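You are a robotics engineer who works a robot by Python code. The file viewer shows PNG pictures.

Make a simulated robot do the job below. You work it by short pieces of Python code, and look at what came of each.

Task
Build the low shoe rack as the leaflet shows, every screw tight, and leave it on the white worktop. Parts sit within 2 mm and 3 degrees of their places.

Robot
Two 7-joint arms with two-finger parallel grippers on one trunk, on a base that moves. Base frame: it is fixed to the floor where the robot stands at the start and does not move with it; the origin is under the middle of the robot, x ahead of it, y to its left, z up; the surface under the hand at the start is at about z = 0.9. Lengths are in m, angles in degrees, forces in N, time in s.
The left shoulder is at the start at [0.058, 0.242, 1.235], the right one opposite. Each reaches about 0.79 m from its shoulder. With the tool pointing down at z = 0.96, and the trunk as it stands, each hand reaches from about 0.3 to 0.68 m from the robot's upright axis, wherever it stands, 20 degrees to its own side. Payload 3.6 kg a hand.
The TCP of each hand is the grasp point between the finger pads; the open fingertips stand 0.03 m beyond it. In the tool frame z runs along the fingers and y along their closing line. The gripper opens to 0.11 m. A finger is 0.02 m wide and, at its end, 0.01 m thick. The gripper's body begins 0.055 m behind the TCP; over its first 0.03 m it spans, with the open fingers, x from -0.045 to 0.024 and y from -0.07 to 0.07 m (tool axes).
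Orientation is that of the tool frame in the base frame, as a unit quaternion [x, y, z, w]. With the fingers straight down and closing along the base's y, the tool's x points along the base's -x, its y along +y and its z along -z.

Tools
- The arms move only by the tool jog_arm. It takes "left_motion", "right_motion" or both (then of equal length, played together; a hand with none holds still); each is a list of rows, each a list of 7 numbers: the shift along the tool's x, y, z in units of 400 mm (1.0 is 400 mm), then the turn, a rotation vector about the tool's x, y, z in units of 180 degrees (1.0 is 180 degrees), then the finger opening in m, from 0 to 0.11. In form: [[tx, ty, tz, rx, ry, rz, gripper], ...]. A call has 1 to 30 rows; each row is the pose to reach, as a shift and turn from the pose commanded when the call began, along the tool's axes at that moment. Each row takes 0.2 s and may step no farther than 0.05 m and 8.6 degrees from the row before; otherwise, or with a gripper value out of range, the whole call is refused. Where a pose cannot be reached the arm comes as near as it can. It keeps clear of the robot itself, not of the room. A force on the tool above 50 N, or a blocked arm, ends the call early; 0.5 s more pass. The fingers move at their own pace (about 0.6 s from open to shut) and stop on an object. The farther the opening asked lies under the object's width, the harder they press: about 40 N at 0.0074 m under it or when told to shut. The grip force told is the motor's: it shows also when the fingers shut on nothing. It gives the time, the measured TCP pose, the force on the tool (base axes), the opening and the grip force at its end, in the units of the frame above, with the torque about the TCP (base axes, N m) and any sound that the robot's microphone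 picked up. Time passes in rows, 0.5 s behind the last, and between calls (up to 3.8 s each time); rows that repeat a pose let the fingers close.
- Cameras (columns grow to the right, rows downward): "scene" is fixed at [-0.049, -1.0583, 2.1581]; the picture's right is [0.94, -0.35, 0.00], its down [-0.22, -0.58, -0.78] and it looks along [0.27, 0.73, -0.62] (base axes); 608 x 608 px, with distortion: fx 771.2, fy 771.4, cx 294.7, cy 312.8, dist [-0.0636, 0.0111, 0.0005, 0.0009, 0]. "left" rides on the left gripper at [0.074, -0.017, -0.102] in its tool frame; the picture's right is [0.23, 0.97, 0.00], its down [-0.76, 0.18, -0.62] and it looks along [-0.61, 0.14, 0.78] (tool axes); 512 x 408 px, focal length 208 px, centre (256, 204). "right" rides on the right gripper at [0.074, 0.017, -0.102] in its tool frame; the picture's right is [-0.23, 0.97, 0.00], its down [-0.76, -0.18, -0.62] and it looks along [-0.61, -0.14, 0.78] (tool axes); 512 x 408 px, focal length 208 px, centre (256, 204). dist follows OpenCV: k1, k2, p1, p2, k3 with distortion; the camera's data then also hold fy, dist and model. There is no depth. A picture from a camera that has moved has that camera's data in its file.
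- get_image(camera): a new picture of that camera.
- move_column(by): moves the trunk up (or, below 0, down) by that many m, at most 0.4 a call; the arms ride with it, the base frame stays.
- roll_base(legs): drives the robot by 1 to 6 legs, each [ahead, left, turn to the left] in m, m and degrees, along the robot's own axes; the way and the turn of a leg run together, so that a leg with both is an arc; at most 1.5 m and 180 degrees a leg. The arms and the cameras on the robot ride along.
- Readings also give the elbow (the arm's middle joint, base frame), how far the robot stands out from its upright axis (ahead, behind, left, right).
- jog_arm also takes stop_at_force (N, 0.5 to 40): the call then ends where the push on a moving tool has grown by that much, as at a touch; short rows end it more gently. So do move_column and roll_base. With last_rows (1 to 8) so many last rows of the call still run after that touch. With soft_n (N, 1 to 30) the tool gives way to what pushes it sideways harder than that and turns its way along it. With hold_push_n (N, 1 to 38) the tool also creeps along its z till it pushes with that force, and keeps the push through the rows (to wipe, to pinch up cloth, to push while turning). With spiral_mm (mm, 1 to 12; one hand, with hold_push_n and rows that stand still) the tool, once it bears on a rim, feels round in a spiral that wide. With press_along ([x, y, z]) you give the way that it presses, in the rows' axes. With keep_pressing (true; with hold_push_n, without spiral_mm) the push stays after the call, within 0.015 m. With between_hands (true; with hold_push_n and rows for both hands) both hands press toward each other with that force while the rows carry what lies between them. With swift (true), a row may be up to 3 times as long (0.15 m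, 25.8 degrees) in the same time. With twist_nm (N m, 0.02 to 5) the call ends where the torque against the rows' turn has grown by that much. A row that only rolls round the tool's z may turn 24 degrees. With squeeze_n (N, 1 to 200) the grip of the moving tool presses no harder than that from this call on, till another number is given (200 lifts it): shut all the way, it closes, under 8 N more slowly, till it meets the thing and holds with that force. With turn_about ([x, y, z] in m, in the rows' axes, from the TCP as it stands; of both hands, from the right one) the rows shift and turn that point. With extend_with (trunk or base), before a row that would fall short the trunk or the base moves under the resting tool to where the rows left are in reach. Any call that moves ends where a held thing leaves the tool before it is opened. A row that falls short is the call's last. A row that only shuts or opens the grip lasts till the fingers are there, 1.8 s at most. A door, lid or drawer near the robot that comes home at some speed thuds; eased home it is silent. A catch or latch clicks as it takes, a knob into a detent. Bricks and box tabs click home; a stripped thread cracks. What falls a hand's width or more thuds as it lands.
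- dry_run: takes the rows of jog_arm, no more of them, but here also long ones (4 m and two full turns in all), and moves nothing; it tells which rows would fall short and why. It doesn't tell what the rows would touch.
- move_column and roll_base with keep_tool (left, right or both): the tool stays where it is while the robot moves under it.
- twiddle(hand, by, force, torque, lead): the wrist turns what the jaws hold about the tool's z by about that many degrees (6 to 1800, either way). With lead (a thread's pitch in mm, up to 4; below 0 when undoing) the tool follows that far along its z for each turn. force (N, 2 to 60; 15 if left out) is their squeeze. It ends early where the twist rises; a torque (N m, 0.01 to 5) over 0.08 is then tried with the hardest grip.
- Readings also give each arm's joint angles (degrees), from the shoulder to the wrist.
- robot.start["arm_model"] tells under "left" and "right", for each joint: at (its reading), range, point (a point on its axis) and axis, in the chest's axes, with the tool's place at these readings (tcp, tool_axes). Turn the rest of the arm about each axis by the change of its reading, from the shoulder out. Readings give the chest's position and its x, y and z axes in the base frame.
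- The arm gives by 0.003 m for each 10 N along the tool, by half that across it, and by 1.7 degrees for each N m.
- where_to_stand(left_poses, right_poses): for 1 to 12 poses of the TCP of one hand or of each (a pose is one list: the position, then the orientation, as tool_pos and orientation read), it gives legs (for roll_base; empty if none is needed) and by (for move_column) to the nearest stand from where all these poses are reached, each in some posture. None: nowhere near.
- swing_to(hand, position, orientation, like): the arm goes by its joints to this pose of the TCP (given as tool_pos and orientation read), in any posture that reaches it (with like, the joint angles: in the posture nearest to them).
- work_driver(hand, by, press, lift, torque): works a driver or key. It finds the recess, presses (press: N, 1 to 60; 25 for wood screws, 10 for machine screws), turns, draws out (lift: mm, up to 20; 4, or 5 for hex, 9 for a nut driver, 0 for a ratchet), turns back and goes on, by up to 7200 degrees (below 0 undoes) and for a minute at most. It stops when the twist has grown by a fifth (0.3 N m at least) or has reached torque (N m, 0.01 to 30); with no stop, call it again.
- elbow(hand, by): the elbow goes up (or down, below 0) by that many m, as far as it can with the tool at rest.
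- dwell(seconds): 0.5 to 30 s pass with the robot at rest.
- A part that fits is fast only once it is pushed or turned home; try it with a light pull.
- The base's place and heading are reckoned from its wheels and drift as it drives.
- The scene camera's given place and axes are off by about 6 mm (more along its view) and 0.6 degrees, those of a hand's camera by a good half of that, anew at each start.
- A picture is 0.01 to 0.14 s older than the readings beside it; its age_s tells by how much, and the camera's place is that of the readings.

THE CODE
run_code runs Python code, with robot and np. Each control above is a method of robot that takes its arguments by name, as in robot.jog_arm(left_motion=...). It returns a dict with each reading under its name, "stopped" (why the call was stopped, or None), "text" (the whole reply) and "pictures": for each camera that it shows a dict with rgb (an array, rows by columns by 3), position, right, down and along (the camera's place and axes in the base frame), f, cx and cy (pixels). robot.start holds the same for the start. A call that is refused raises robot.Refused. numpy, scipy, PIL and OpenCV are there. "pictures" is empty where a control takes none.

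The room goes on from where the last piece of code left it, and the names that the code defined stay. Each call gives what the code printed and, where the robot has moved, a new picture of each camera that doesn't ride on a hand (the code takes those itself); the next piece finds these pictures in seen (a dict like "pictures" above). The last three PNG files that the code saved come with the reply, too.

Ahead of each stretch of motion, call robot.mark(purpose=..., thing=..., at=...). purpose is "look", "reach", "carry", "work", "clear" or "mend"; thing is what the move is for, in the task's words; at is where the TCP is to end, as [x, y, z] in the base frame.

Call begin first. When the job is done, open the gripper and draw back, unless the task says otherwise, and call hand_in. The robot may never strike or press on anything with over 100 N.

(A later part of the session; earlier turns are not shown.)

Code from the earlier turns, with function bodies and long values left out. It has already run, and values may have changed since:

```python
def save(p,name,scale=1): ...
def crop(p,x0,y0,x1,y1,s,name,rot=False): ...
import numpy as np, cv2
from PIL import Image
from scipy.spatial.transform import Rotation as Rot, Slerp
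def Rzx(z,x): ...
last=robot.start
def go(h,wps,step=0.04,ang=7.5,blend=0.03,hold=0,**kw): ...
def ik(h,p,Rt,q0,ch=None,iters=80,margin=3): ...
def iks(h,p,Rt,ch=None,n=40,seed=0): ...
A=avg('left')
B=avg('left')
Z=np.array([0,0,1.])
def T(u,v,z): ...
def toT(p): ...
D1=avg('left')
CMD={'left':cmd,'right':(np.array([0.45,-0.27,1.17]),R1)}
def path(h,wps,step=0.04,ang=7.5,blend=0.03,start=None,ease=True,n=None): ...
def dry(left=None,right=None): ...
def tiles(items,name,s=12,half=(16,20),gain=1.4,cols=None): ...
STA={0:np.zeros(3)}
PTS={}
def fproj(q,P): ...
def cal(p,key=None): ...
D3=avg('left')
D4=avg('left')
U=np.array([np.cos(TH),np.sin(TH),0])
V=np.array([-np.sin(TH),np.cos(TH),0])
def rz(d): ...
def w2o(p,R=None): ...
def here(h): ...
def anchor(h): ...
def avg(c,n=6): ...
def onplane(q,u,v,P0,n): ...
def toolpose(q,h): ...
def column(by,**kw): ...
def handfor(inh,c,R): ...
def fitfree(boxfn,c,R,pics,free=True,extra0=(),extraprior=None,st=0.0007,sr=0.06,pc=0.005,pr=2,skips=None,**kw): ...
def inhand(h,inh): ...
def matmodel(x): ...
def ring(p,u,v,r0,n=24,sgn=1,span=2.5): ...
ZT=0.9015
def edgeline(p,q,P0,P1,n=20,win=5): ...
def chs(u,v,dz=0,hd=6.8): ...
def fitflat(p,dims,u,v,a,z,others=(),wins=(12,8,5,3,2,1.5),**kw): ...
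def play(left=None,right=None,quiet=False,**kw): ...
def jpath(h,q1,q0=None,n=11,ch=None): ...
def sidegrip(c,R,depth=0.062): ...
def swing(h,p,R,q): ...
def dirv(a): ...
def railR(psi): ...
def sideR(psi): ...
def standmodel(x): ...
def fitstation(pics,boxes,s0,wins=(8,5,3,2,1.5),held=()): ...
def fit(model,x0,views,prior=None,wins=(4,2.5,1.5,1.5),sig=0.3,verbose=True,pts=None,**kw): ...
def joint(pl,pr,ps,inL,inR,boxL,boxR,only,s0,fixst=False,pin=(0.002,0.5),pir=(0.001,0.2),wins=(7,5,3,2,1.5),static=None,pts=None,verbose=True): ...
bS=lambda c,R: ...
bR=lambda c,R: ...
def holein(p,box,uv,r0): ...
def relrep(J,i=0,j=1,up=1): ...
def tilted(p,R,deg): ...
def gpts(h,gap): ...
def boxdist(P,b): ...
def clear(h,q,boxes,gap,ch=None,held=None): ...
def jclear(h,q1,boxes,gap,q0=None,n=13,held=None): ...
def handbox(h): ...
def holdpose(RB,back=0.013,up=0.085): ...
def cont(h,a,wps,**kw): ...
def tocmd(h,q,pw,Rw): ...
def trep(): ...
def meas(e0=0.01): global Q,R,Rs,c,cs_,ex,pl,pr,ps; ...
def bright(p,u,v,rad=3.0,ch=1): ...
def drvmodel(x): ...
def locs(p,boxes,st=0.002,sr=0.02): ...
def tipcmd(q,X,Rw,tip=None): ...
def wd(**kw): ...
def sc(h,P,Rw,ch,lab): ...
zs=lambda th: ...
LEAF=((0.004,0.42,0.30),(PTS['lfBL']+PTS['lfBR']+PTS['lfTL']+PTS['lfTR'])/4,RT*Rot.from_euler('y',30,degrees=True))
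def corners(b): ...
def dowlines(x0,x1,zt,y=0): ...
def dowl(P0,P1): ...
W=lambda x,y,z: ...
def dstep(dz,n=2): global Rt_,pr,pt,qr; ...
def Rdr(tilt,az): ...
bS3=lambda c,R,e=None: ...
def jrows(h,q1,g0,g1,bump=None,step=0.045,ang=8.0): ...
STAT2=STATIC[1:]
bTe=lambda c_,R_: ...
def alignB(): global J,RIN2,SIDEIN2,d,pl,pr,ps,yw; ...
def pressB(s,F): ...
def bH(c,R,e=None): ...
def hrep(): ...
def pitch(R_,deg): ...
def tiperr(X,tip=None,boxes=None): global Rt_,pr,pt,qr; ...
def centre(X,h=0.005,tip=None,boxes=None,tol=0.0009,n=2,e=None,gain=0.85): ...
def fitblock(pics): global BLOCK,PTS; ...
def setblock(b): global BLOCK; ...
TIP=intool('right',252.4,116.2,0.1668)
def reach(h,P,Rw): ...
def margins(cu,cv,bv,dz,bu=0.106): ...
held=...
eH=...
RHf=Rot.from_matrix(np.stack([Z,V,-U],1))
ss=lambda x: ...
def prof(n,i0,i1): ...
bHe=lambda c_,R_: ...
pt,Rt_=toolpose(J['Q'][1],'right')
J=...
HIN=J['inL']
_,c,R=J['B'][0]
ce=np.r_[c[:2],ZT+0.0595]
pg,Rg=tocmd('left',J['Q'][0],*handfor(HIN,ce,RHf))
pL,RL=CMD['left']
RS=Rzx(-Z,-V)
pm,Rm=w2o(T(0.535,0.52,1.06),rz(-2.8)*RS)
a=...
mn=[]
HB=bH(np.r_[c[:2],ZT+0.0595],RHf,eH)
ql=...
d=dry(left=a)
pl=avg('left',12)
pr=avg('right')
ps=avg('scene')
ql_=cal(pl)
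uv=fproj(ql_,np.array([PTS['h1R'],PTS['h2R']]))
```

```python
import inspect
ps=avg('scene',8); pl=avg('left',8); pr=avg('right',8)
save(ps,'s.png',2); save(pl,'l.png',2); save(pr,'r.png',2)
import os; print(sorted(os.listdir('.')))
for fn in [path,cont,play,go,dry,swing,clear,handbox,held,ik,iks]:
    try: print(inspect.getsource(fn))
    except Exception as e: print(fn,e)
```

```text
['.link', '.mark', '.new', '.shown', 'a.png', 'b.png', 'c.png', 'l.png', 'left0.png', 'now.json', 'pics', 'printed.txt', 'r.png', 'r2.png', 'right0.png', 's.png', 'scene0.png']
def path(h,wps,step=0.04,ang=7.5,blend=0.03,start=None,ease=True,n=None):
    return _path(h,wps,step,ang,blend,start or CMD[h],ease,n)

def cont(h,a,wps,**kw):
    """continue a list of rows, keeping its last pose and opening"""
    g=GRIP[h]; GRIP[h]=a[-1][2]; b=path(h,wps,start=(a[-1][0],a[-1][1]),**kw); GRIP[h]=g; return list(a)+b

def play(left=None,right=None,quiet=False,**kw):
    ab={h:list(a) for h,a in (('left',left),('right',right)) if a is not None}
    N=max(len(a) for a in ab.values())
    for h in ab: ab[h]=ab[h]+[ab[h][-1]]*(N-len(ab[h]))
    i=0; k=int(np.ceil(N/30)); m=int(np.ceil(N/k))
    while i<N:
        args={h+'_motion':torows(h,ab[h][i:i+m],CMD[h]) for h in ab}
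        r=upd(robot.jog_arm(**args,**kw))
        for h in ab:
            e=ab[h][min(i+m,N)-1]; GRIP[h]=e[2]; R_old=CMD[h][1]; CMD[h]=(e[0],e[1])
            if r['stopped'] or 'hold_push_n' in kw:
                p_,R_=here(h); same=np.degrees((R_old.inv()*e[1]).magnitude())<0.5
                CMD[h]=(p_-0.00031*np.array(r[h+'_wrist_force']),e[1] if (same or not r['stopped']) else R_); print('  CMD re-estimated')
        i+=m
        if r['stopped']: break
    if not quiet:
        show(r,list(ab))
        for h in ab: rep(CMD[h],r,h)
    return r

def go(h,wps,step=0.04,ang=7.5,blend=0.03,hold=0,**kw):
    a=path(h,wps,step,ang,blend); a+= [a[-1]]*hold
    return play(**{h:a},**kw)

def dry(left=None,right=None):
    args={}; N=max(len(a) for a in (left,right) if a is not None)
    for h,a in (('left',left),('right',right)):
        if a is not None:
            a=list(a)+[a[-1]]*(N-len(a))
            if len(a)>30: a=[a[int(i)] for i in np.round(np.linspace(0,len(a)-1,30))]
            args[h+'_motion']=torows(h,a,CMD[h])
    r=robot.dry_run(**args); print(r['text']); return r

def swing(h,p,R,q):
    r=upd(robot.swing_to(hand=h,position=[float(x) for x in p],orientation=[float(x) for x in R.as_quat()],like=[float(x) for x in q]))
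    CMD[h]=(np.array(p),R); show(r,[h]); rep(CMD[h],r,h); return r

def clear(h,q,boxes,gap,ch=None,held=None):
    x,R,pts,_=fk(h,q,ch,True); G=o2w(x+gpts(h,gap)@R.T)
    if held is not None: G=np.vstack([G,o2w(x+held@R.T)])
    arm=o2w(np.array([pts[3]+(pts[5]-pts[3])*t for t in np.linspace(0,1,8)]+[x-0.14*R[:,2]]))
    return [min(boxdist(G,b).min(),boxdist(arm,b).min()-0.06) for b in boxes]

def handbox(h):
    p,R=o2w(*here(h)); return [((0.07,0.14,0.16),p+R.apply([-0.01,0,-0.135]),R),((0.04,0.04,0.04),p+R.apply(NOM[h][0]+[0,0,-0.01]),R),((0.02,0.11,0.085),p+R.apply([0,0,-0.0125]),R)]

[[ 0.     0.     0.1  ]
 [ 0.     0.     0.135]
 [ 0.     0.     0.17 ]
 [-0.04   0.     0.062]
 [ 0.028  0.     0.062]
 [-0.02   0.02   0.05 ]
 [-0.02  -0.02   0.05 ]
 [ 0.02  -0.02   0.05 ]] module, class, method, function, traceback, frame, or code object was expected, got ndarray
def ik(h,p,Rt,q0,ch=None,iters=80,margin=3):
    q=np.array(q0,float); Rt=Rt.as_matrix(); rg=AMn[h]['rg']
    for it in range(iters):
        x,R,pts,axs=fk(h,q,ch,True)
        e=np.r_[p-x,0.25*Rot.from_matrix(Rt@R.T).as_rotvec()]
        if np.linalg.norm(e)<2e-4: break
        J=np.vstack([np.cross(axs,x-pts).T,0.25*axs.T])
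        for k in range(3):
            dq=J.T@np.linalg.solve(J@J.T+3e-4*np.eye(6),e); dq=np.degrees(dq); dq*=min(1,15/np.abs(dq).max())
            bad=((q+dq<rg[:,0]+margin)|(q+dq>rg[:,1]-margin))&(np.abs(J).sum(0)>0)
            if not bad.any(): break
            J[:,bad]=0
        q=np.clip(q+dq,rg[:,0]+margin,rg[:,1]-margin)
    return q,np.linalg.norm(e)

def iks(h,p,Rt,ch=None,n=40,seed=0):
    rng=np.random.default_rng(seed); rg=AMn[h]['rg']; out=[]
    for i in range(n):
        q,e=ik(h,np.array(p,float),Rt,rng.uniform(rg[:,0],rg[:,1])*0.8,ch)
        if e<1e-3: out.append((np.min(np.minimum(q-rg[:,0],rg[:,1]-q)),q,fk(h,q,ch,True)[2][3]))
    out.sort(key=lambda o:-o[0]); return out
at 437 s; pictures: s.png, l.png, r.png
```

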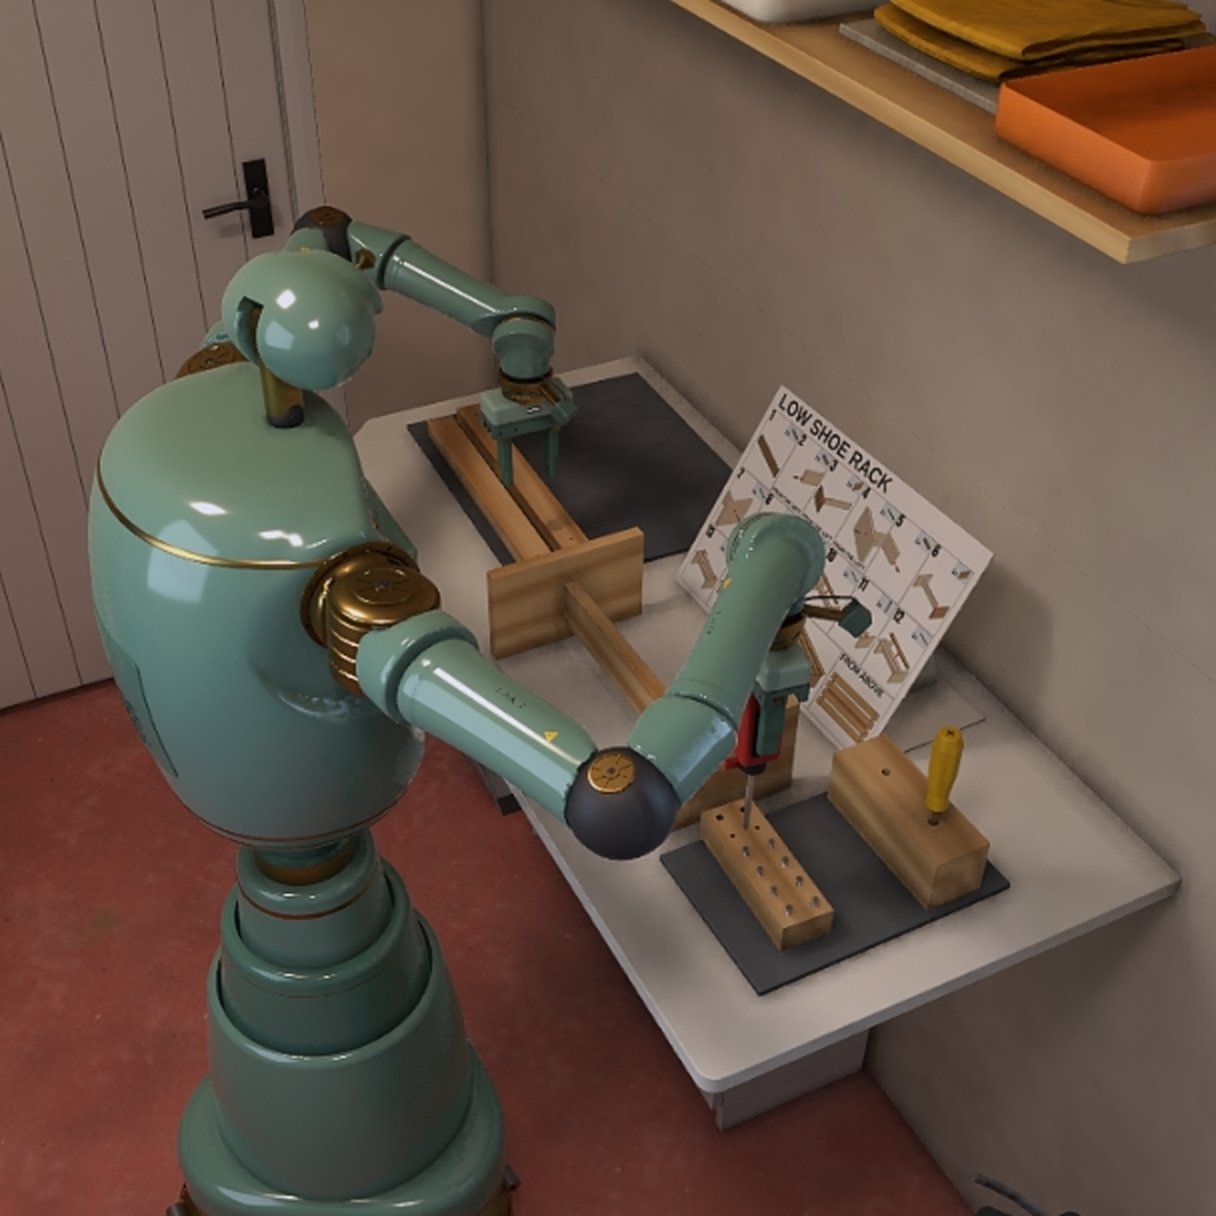

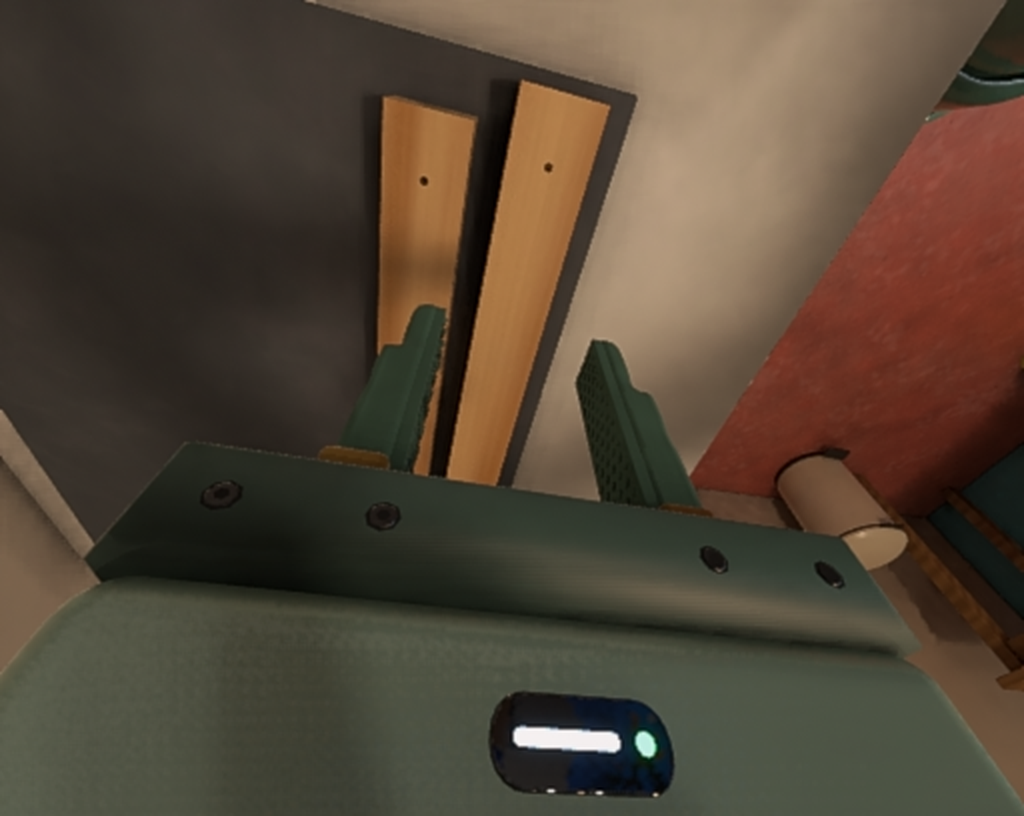

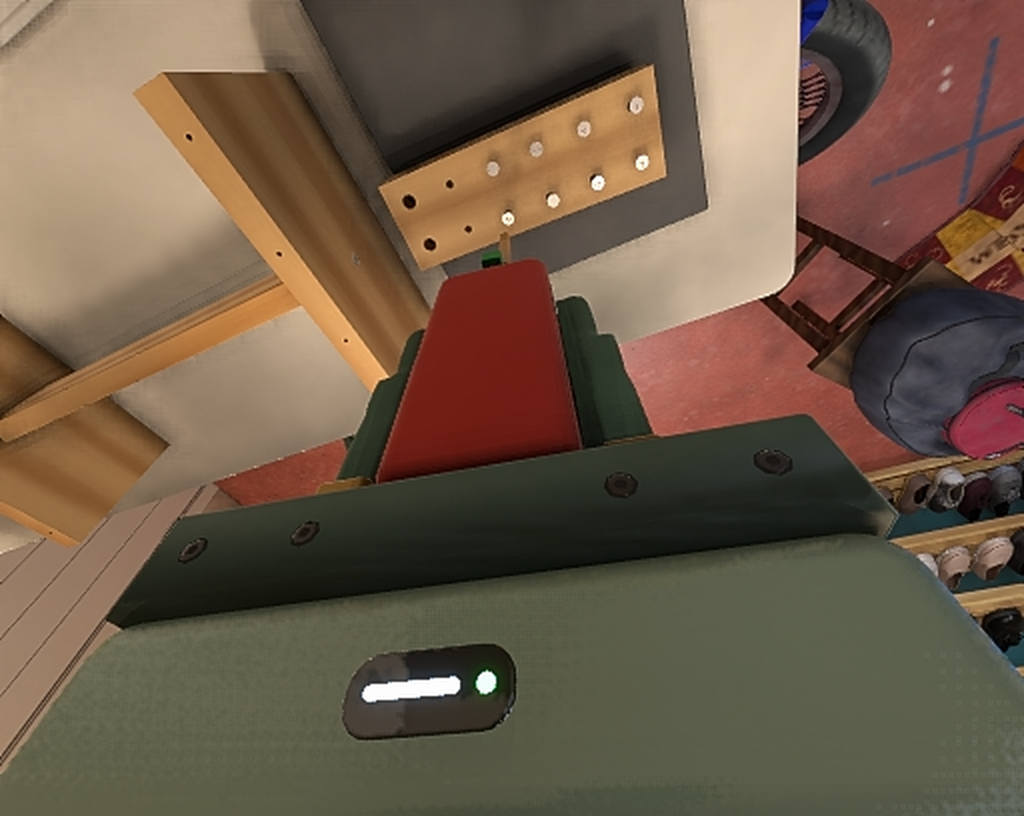

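```python
names=[]
for k,v in list(globals().items()):
    if isinstance(v,dict) and 'rgb' in v: names.append((k,v.get('cam'),v.get('st'),np.round(toT(np.array(v['position'])),2).tolist()))
print(names)
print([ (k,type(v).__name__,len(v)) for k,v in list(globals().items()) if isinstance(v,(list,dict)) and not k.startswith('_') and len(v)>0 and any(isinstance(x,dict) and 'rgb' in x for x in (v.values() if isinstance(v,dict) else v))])
print(LEAF[0],toT(LEAF[1]))
crop(ps,335,185,505,385,6,'a.png')
```

```text
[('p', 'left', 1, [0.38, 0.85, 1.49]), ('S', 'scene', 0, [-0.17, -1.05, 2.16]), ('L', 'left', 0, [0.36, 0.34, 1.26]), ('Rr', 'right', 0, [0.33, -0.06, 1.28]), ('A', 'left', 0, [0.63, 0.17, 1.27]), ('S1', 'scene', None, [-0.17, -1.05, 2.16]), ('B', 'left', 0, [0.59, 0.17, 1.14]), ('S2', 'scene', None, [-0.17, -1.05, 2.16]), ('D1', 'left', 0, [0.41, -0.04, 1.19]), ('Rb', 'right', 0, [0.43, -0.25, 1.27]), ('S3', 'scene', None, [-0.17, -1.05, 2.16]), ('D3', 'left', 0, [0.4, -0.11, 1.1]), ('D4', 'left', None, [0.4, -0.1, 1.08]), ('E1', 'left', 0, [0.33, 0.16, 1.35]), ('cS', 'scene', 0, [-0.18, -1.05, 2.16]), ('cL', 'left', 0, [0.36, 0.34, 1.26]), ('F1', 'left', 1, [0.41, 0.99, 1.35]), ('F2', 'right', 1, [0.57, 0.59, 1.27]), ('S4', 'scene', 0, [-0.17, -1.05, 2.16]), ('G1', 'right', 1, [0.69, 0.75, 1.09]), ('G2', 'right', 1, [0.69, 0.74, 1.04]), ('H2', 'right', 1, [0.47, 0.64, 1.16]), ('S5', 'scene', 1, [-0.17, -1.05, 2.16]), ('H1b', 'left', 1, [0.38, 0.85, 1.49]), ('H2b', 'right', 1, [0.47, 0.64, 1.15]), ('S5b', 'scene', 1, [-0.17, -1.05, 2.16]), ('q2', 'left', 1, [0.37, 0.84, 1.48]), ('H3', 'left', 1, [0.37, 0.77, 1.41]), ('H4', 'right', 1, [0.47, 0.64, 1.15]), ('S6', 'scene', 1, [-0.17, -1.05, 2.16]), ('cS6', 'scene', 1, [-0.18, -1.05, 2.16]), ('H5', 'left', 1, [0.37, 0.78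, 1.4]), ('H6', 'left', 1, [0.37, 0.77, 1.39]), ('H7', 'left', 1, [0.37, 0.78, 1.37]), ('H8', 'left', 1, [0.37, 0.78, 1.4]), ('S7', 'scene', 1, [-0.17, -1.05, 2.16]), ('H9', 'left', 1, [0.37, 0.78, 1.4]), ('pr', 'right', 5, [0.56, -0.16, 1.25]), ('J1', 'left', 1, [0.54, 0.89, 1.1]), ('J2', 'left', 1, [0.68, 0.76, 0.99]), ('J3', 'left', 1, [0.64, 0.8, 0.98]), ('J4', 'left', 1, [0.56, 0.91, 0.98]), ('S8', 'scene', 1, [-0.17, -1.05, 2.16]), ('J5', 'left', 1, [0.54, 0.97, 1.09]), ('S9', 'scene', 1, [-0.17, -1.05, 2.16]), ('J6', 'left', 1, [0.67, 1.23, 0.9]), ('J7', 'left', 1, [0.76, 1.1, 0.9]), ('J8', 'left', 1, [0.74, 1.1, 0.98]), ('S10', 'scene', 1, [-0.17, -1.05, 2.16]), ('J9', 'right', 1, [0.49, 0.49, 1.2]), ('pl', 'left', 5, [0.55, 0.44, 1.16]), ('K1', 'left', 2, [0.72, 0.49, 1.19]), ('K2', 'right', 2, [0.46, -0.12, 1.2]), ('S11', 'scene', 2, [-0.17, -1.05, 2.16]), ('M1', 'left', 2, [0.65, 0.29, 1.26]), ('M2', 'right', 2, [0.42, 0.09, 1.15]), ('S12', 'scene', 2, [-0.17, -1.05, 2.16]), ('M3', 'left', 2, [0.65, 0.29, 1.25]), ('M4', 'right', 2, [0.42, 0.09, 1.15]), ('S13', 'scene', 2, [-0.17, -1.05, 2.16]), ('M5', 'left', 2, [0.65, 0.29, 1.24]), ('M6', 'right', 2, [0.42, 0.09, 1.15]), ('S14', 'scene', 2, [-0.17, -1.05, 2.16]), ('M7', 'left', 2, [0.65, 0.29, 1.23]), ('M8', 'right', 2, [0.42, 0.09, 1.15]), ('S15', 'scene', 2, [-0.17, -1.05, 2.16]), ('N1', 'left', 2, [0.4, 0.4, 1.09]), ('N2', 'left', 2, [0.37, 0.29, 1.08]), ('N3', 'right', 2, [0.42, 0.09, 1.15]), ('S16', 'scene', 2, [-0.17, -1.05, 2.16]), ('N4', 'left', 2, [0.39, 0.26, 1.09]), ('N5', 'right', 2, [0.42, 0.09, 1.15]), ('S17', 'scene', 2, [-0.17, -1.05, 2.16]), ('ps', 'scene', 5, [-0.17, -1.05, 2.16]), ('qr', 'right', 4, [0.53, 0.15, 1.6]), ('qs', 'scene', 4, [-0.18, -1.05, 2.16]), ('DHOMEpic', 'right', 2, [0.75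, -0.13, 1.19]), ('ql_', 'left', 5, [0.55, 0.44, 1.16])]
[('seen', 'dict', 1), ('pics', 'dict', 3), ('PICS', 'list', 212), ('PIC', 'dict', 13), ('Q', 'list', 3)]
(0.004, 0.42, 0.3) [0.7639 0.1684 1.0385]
at 437 s; pictures: a.png
```

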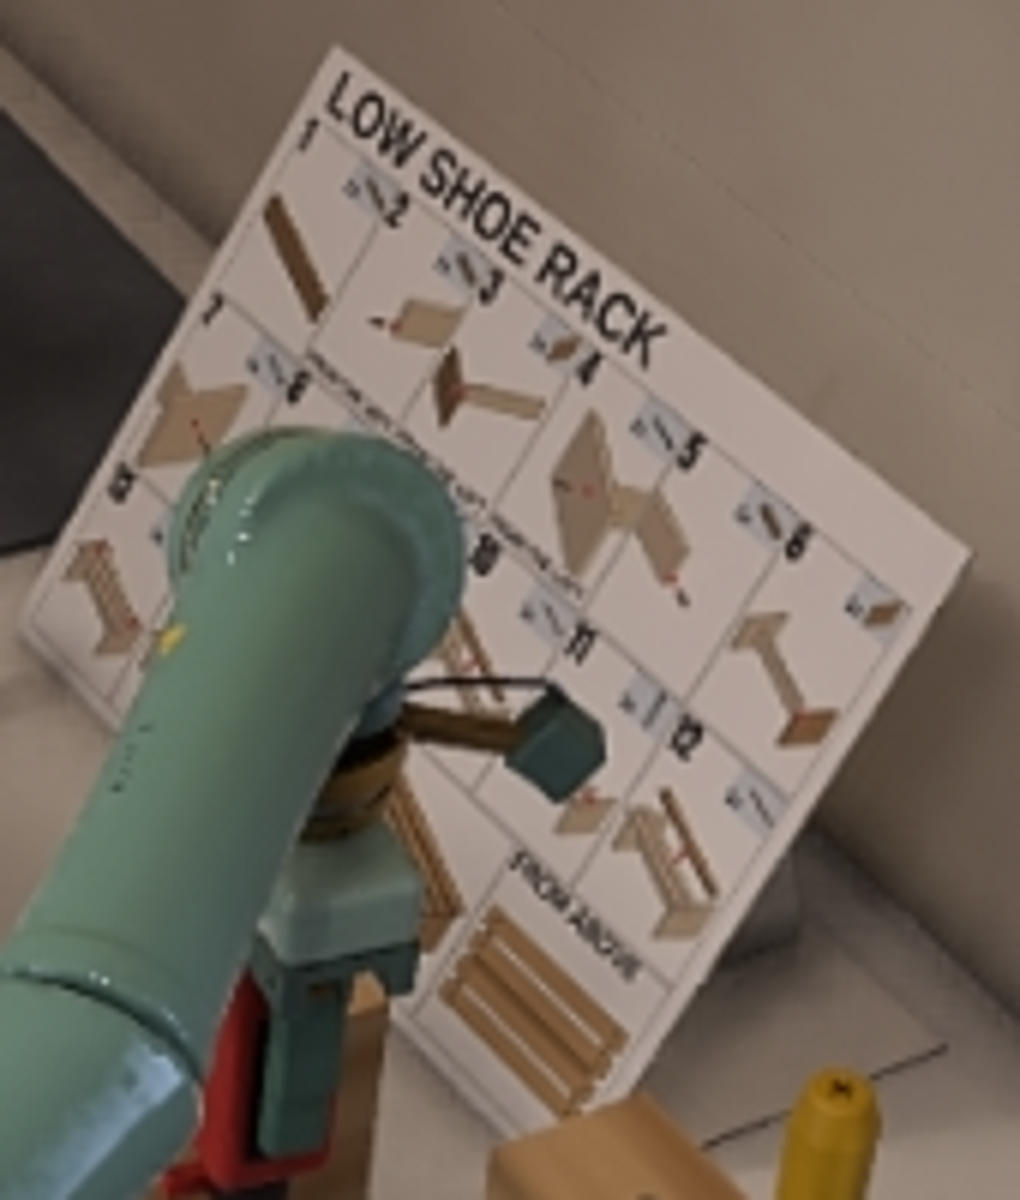

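```python
for nm,fn in (('A','a.png'),('B','b.png')):
    p_=globals()[nm]
    im=Image.fromarray(np.asarray(p_['rgb']).astype(np.uint8)).resize((1536,1224),Image.LANCZOS); im.save(fn)
crop(pl,170,20,330,130,8,'c.png')
```

```text
at 437 s; pictures: a.png, b.png, c.png
```

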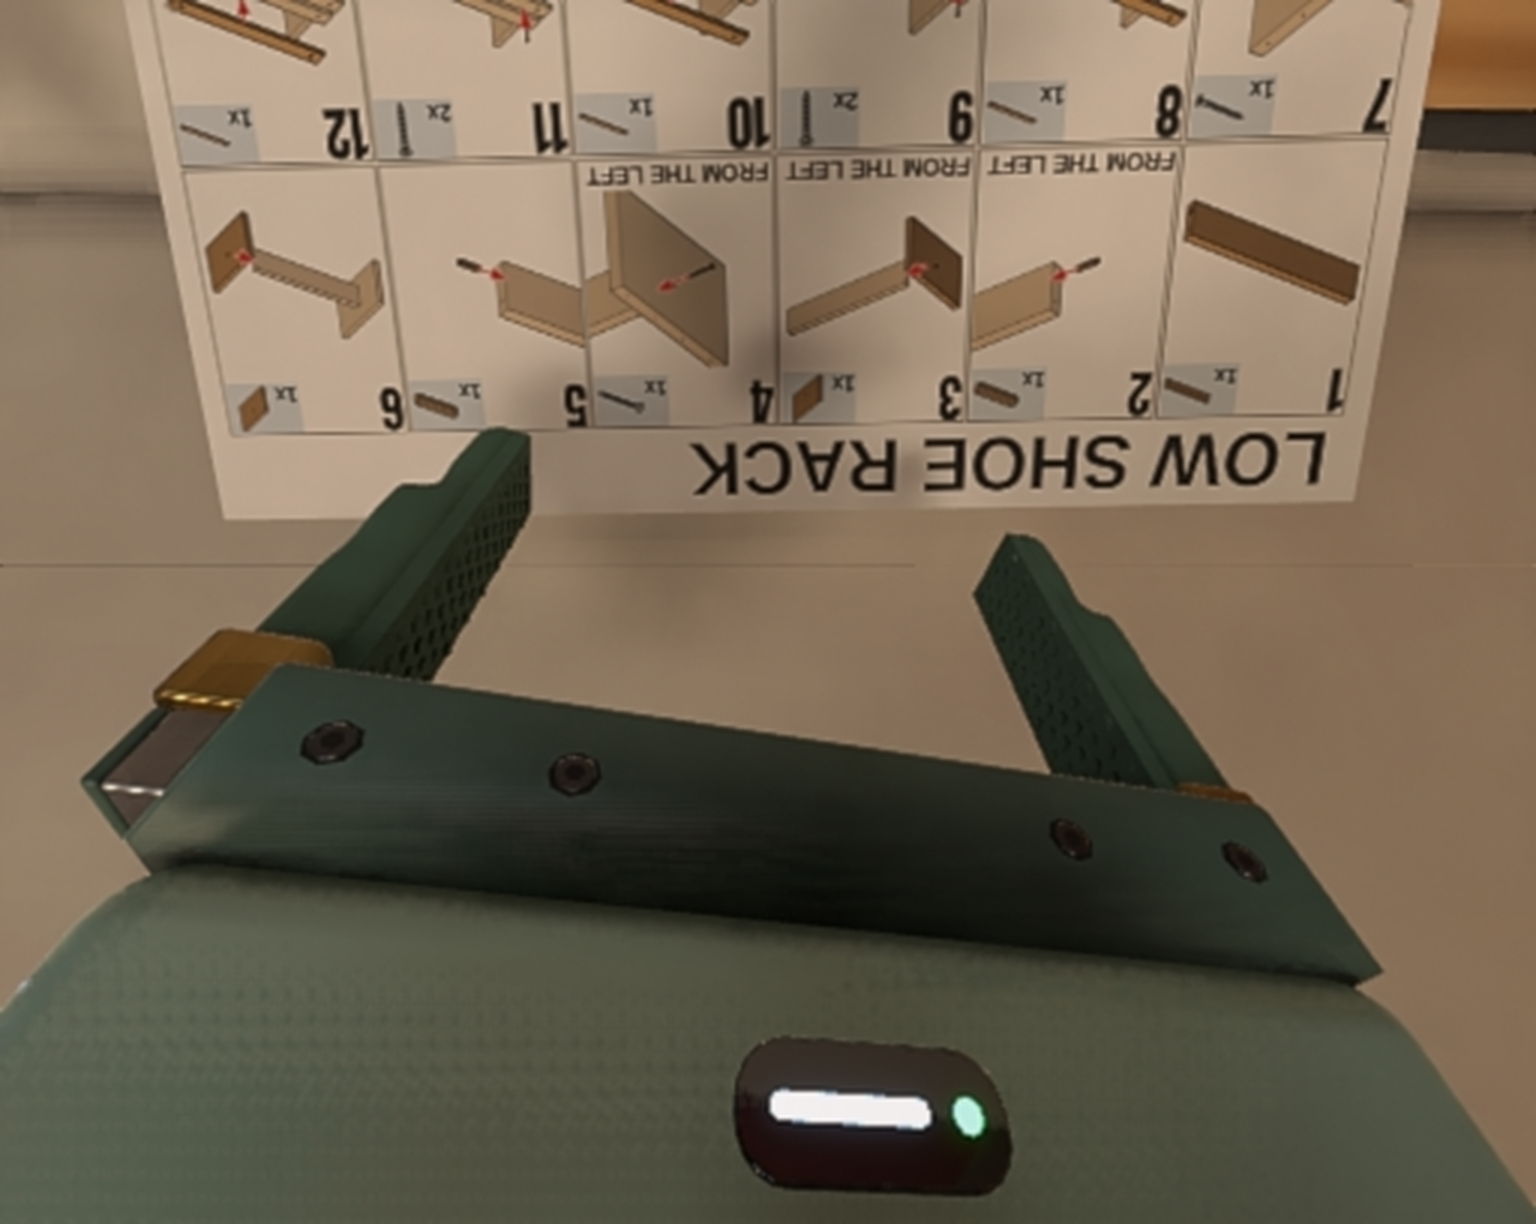

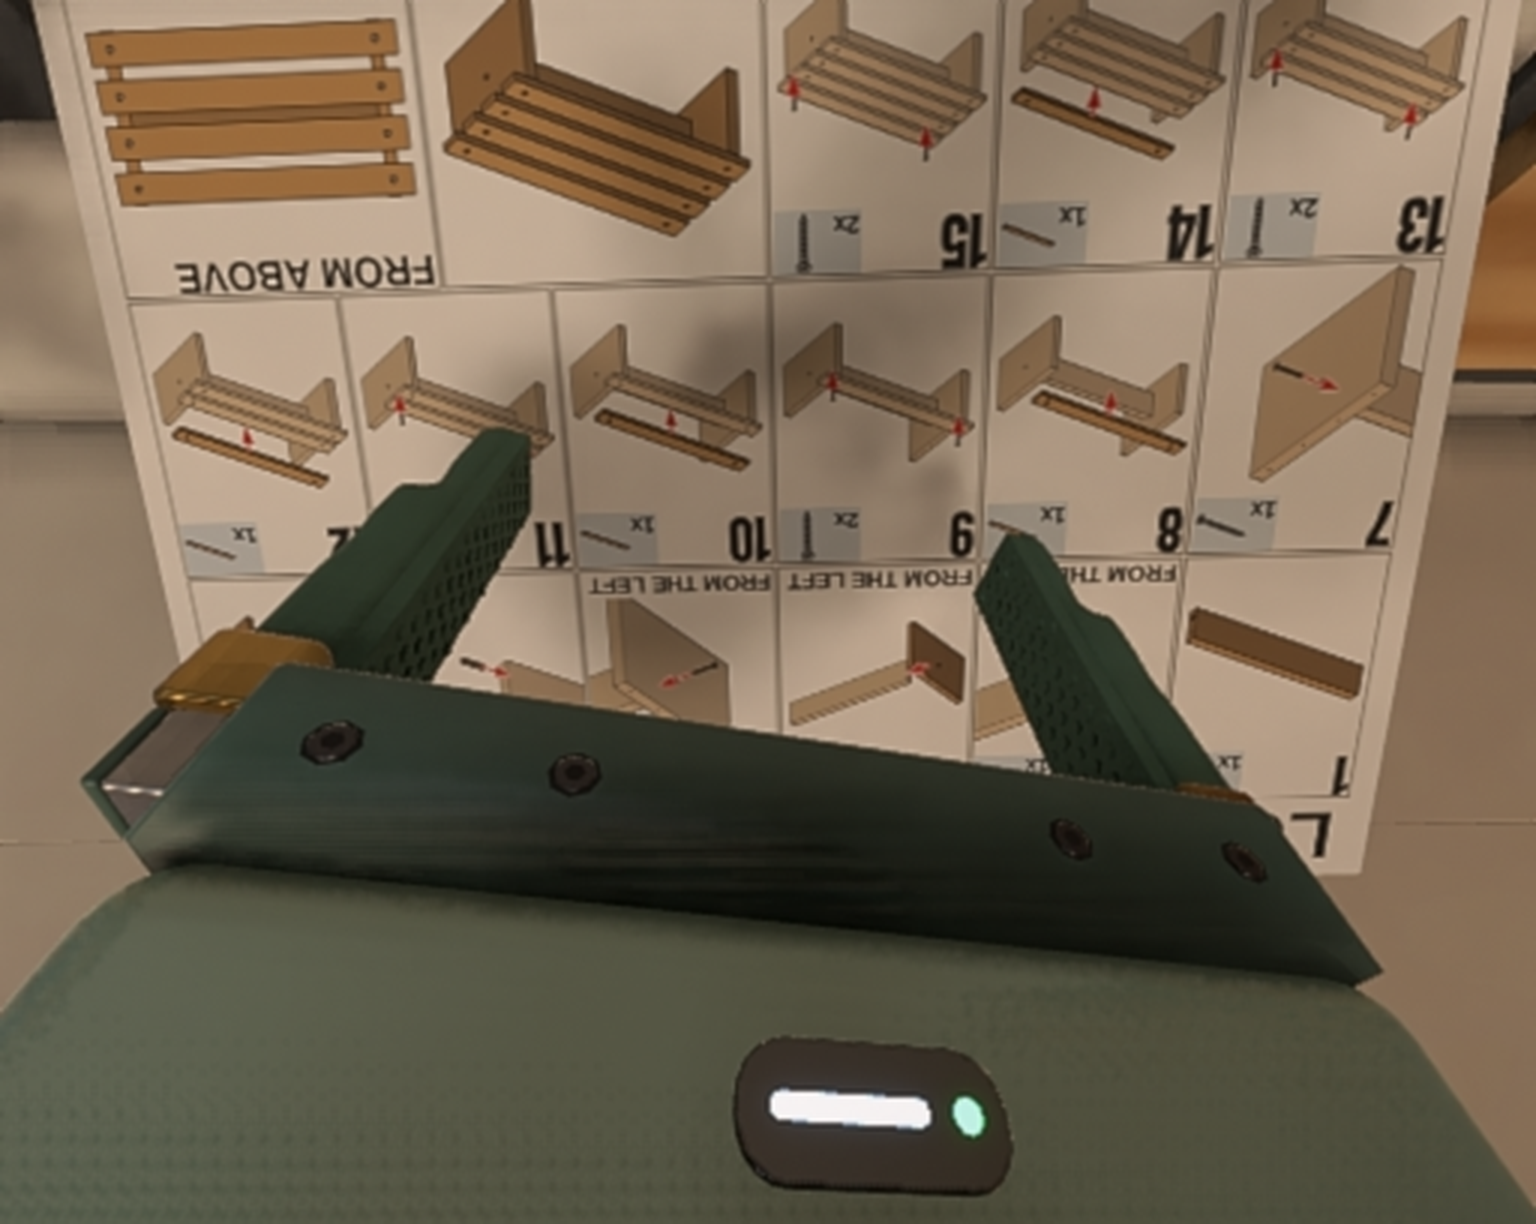

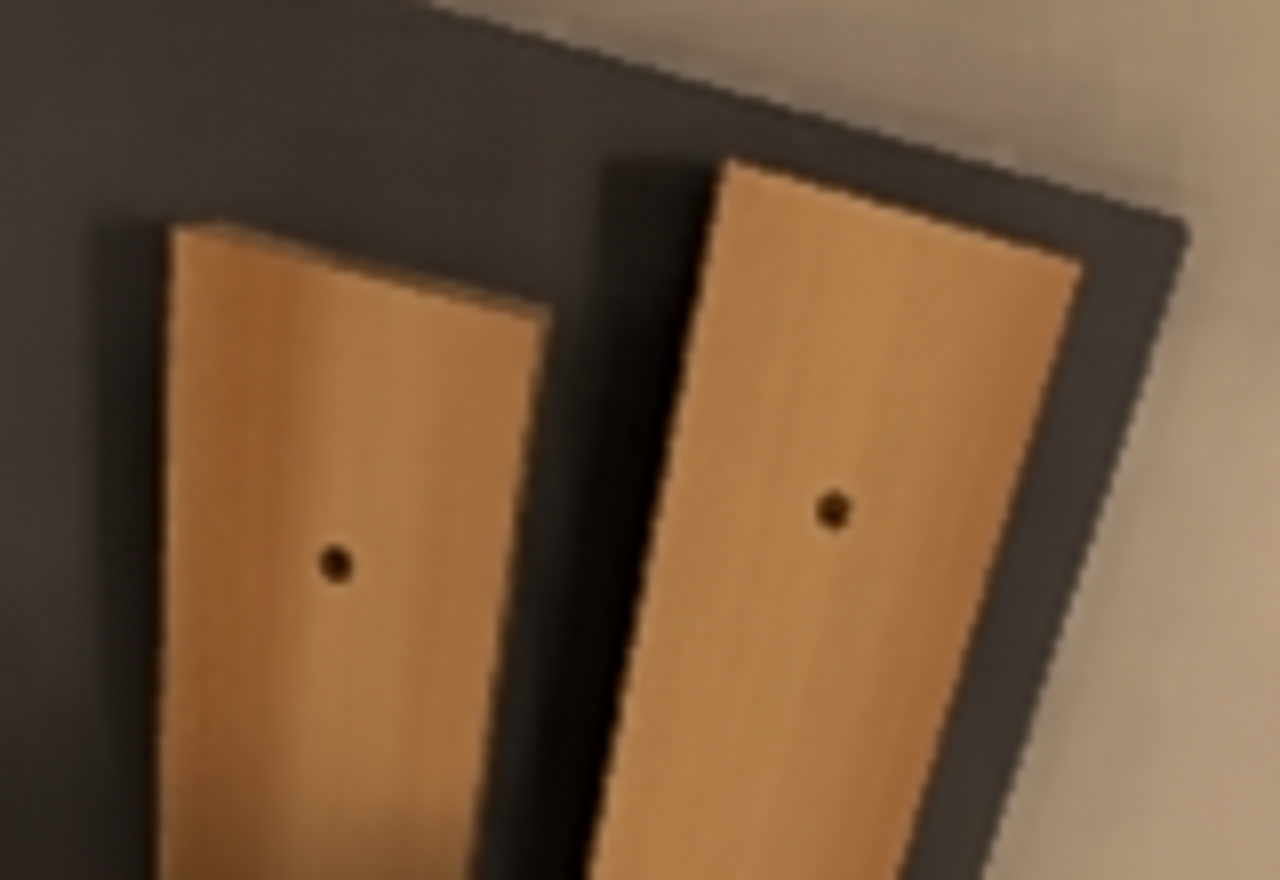

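```python
def cr(p,box,s,rot=False,gain=1.0):
    a=np.clip(np.asarray(p['rgb'],float)*gain,0,255).astype(np.uint8)
    im=Image.fromarray(a).crop(box).resize(((box[2]-box[0])*s,(box[3]-box[1])*s),Image.BICUBIC)
    return im.rotate(180) if rot else im
def sheet(ims,name,cols=None):
    cols=cols or len(ims); w=max(i.size[0] for i in ims); h=max(i.size[1] for i in ims)
    o=Image.new('RGB',(w*cols,h*int(np.ceil(len(ims)/cols))))
    for i,im in enumerate(ims): o.paste(im,(w*(i%cols),h*(i//cols)))
    o.save(name)
sheet([cr(A,(252,22,292,56),10,True,1.3),cr(A,(118,26,158,60),10,True,1.3),cr(A,(190,116,230,150),10,True,1.3),cr(A,(392,18,432,52),10,True,1.3),cr(B,(252,60,292,94),10,True,1.3),cr(B,(400,58,440,92),10,True,1.3)],'a.png',3)
sheet([cr(B,(25,0,260,90),6,True,1.3),cr(B,(190,100,425,190),6,True,1.3)],'b.png',1)
sheet([cr(D1,(0,0,512,260),2),cr(D3,(0,0,512,260),2),cr(D4,(0,0,512,260),2)],'c.png',1)
```

```text
at 437 s; pictures: a.png, b.png, c.png
```

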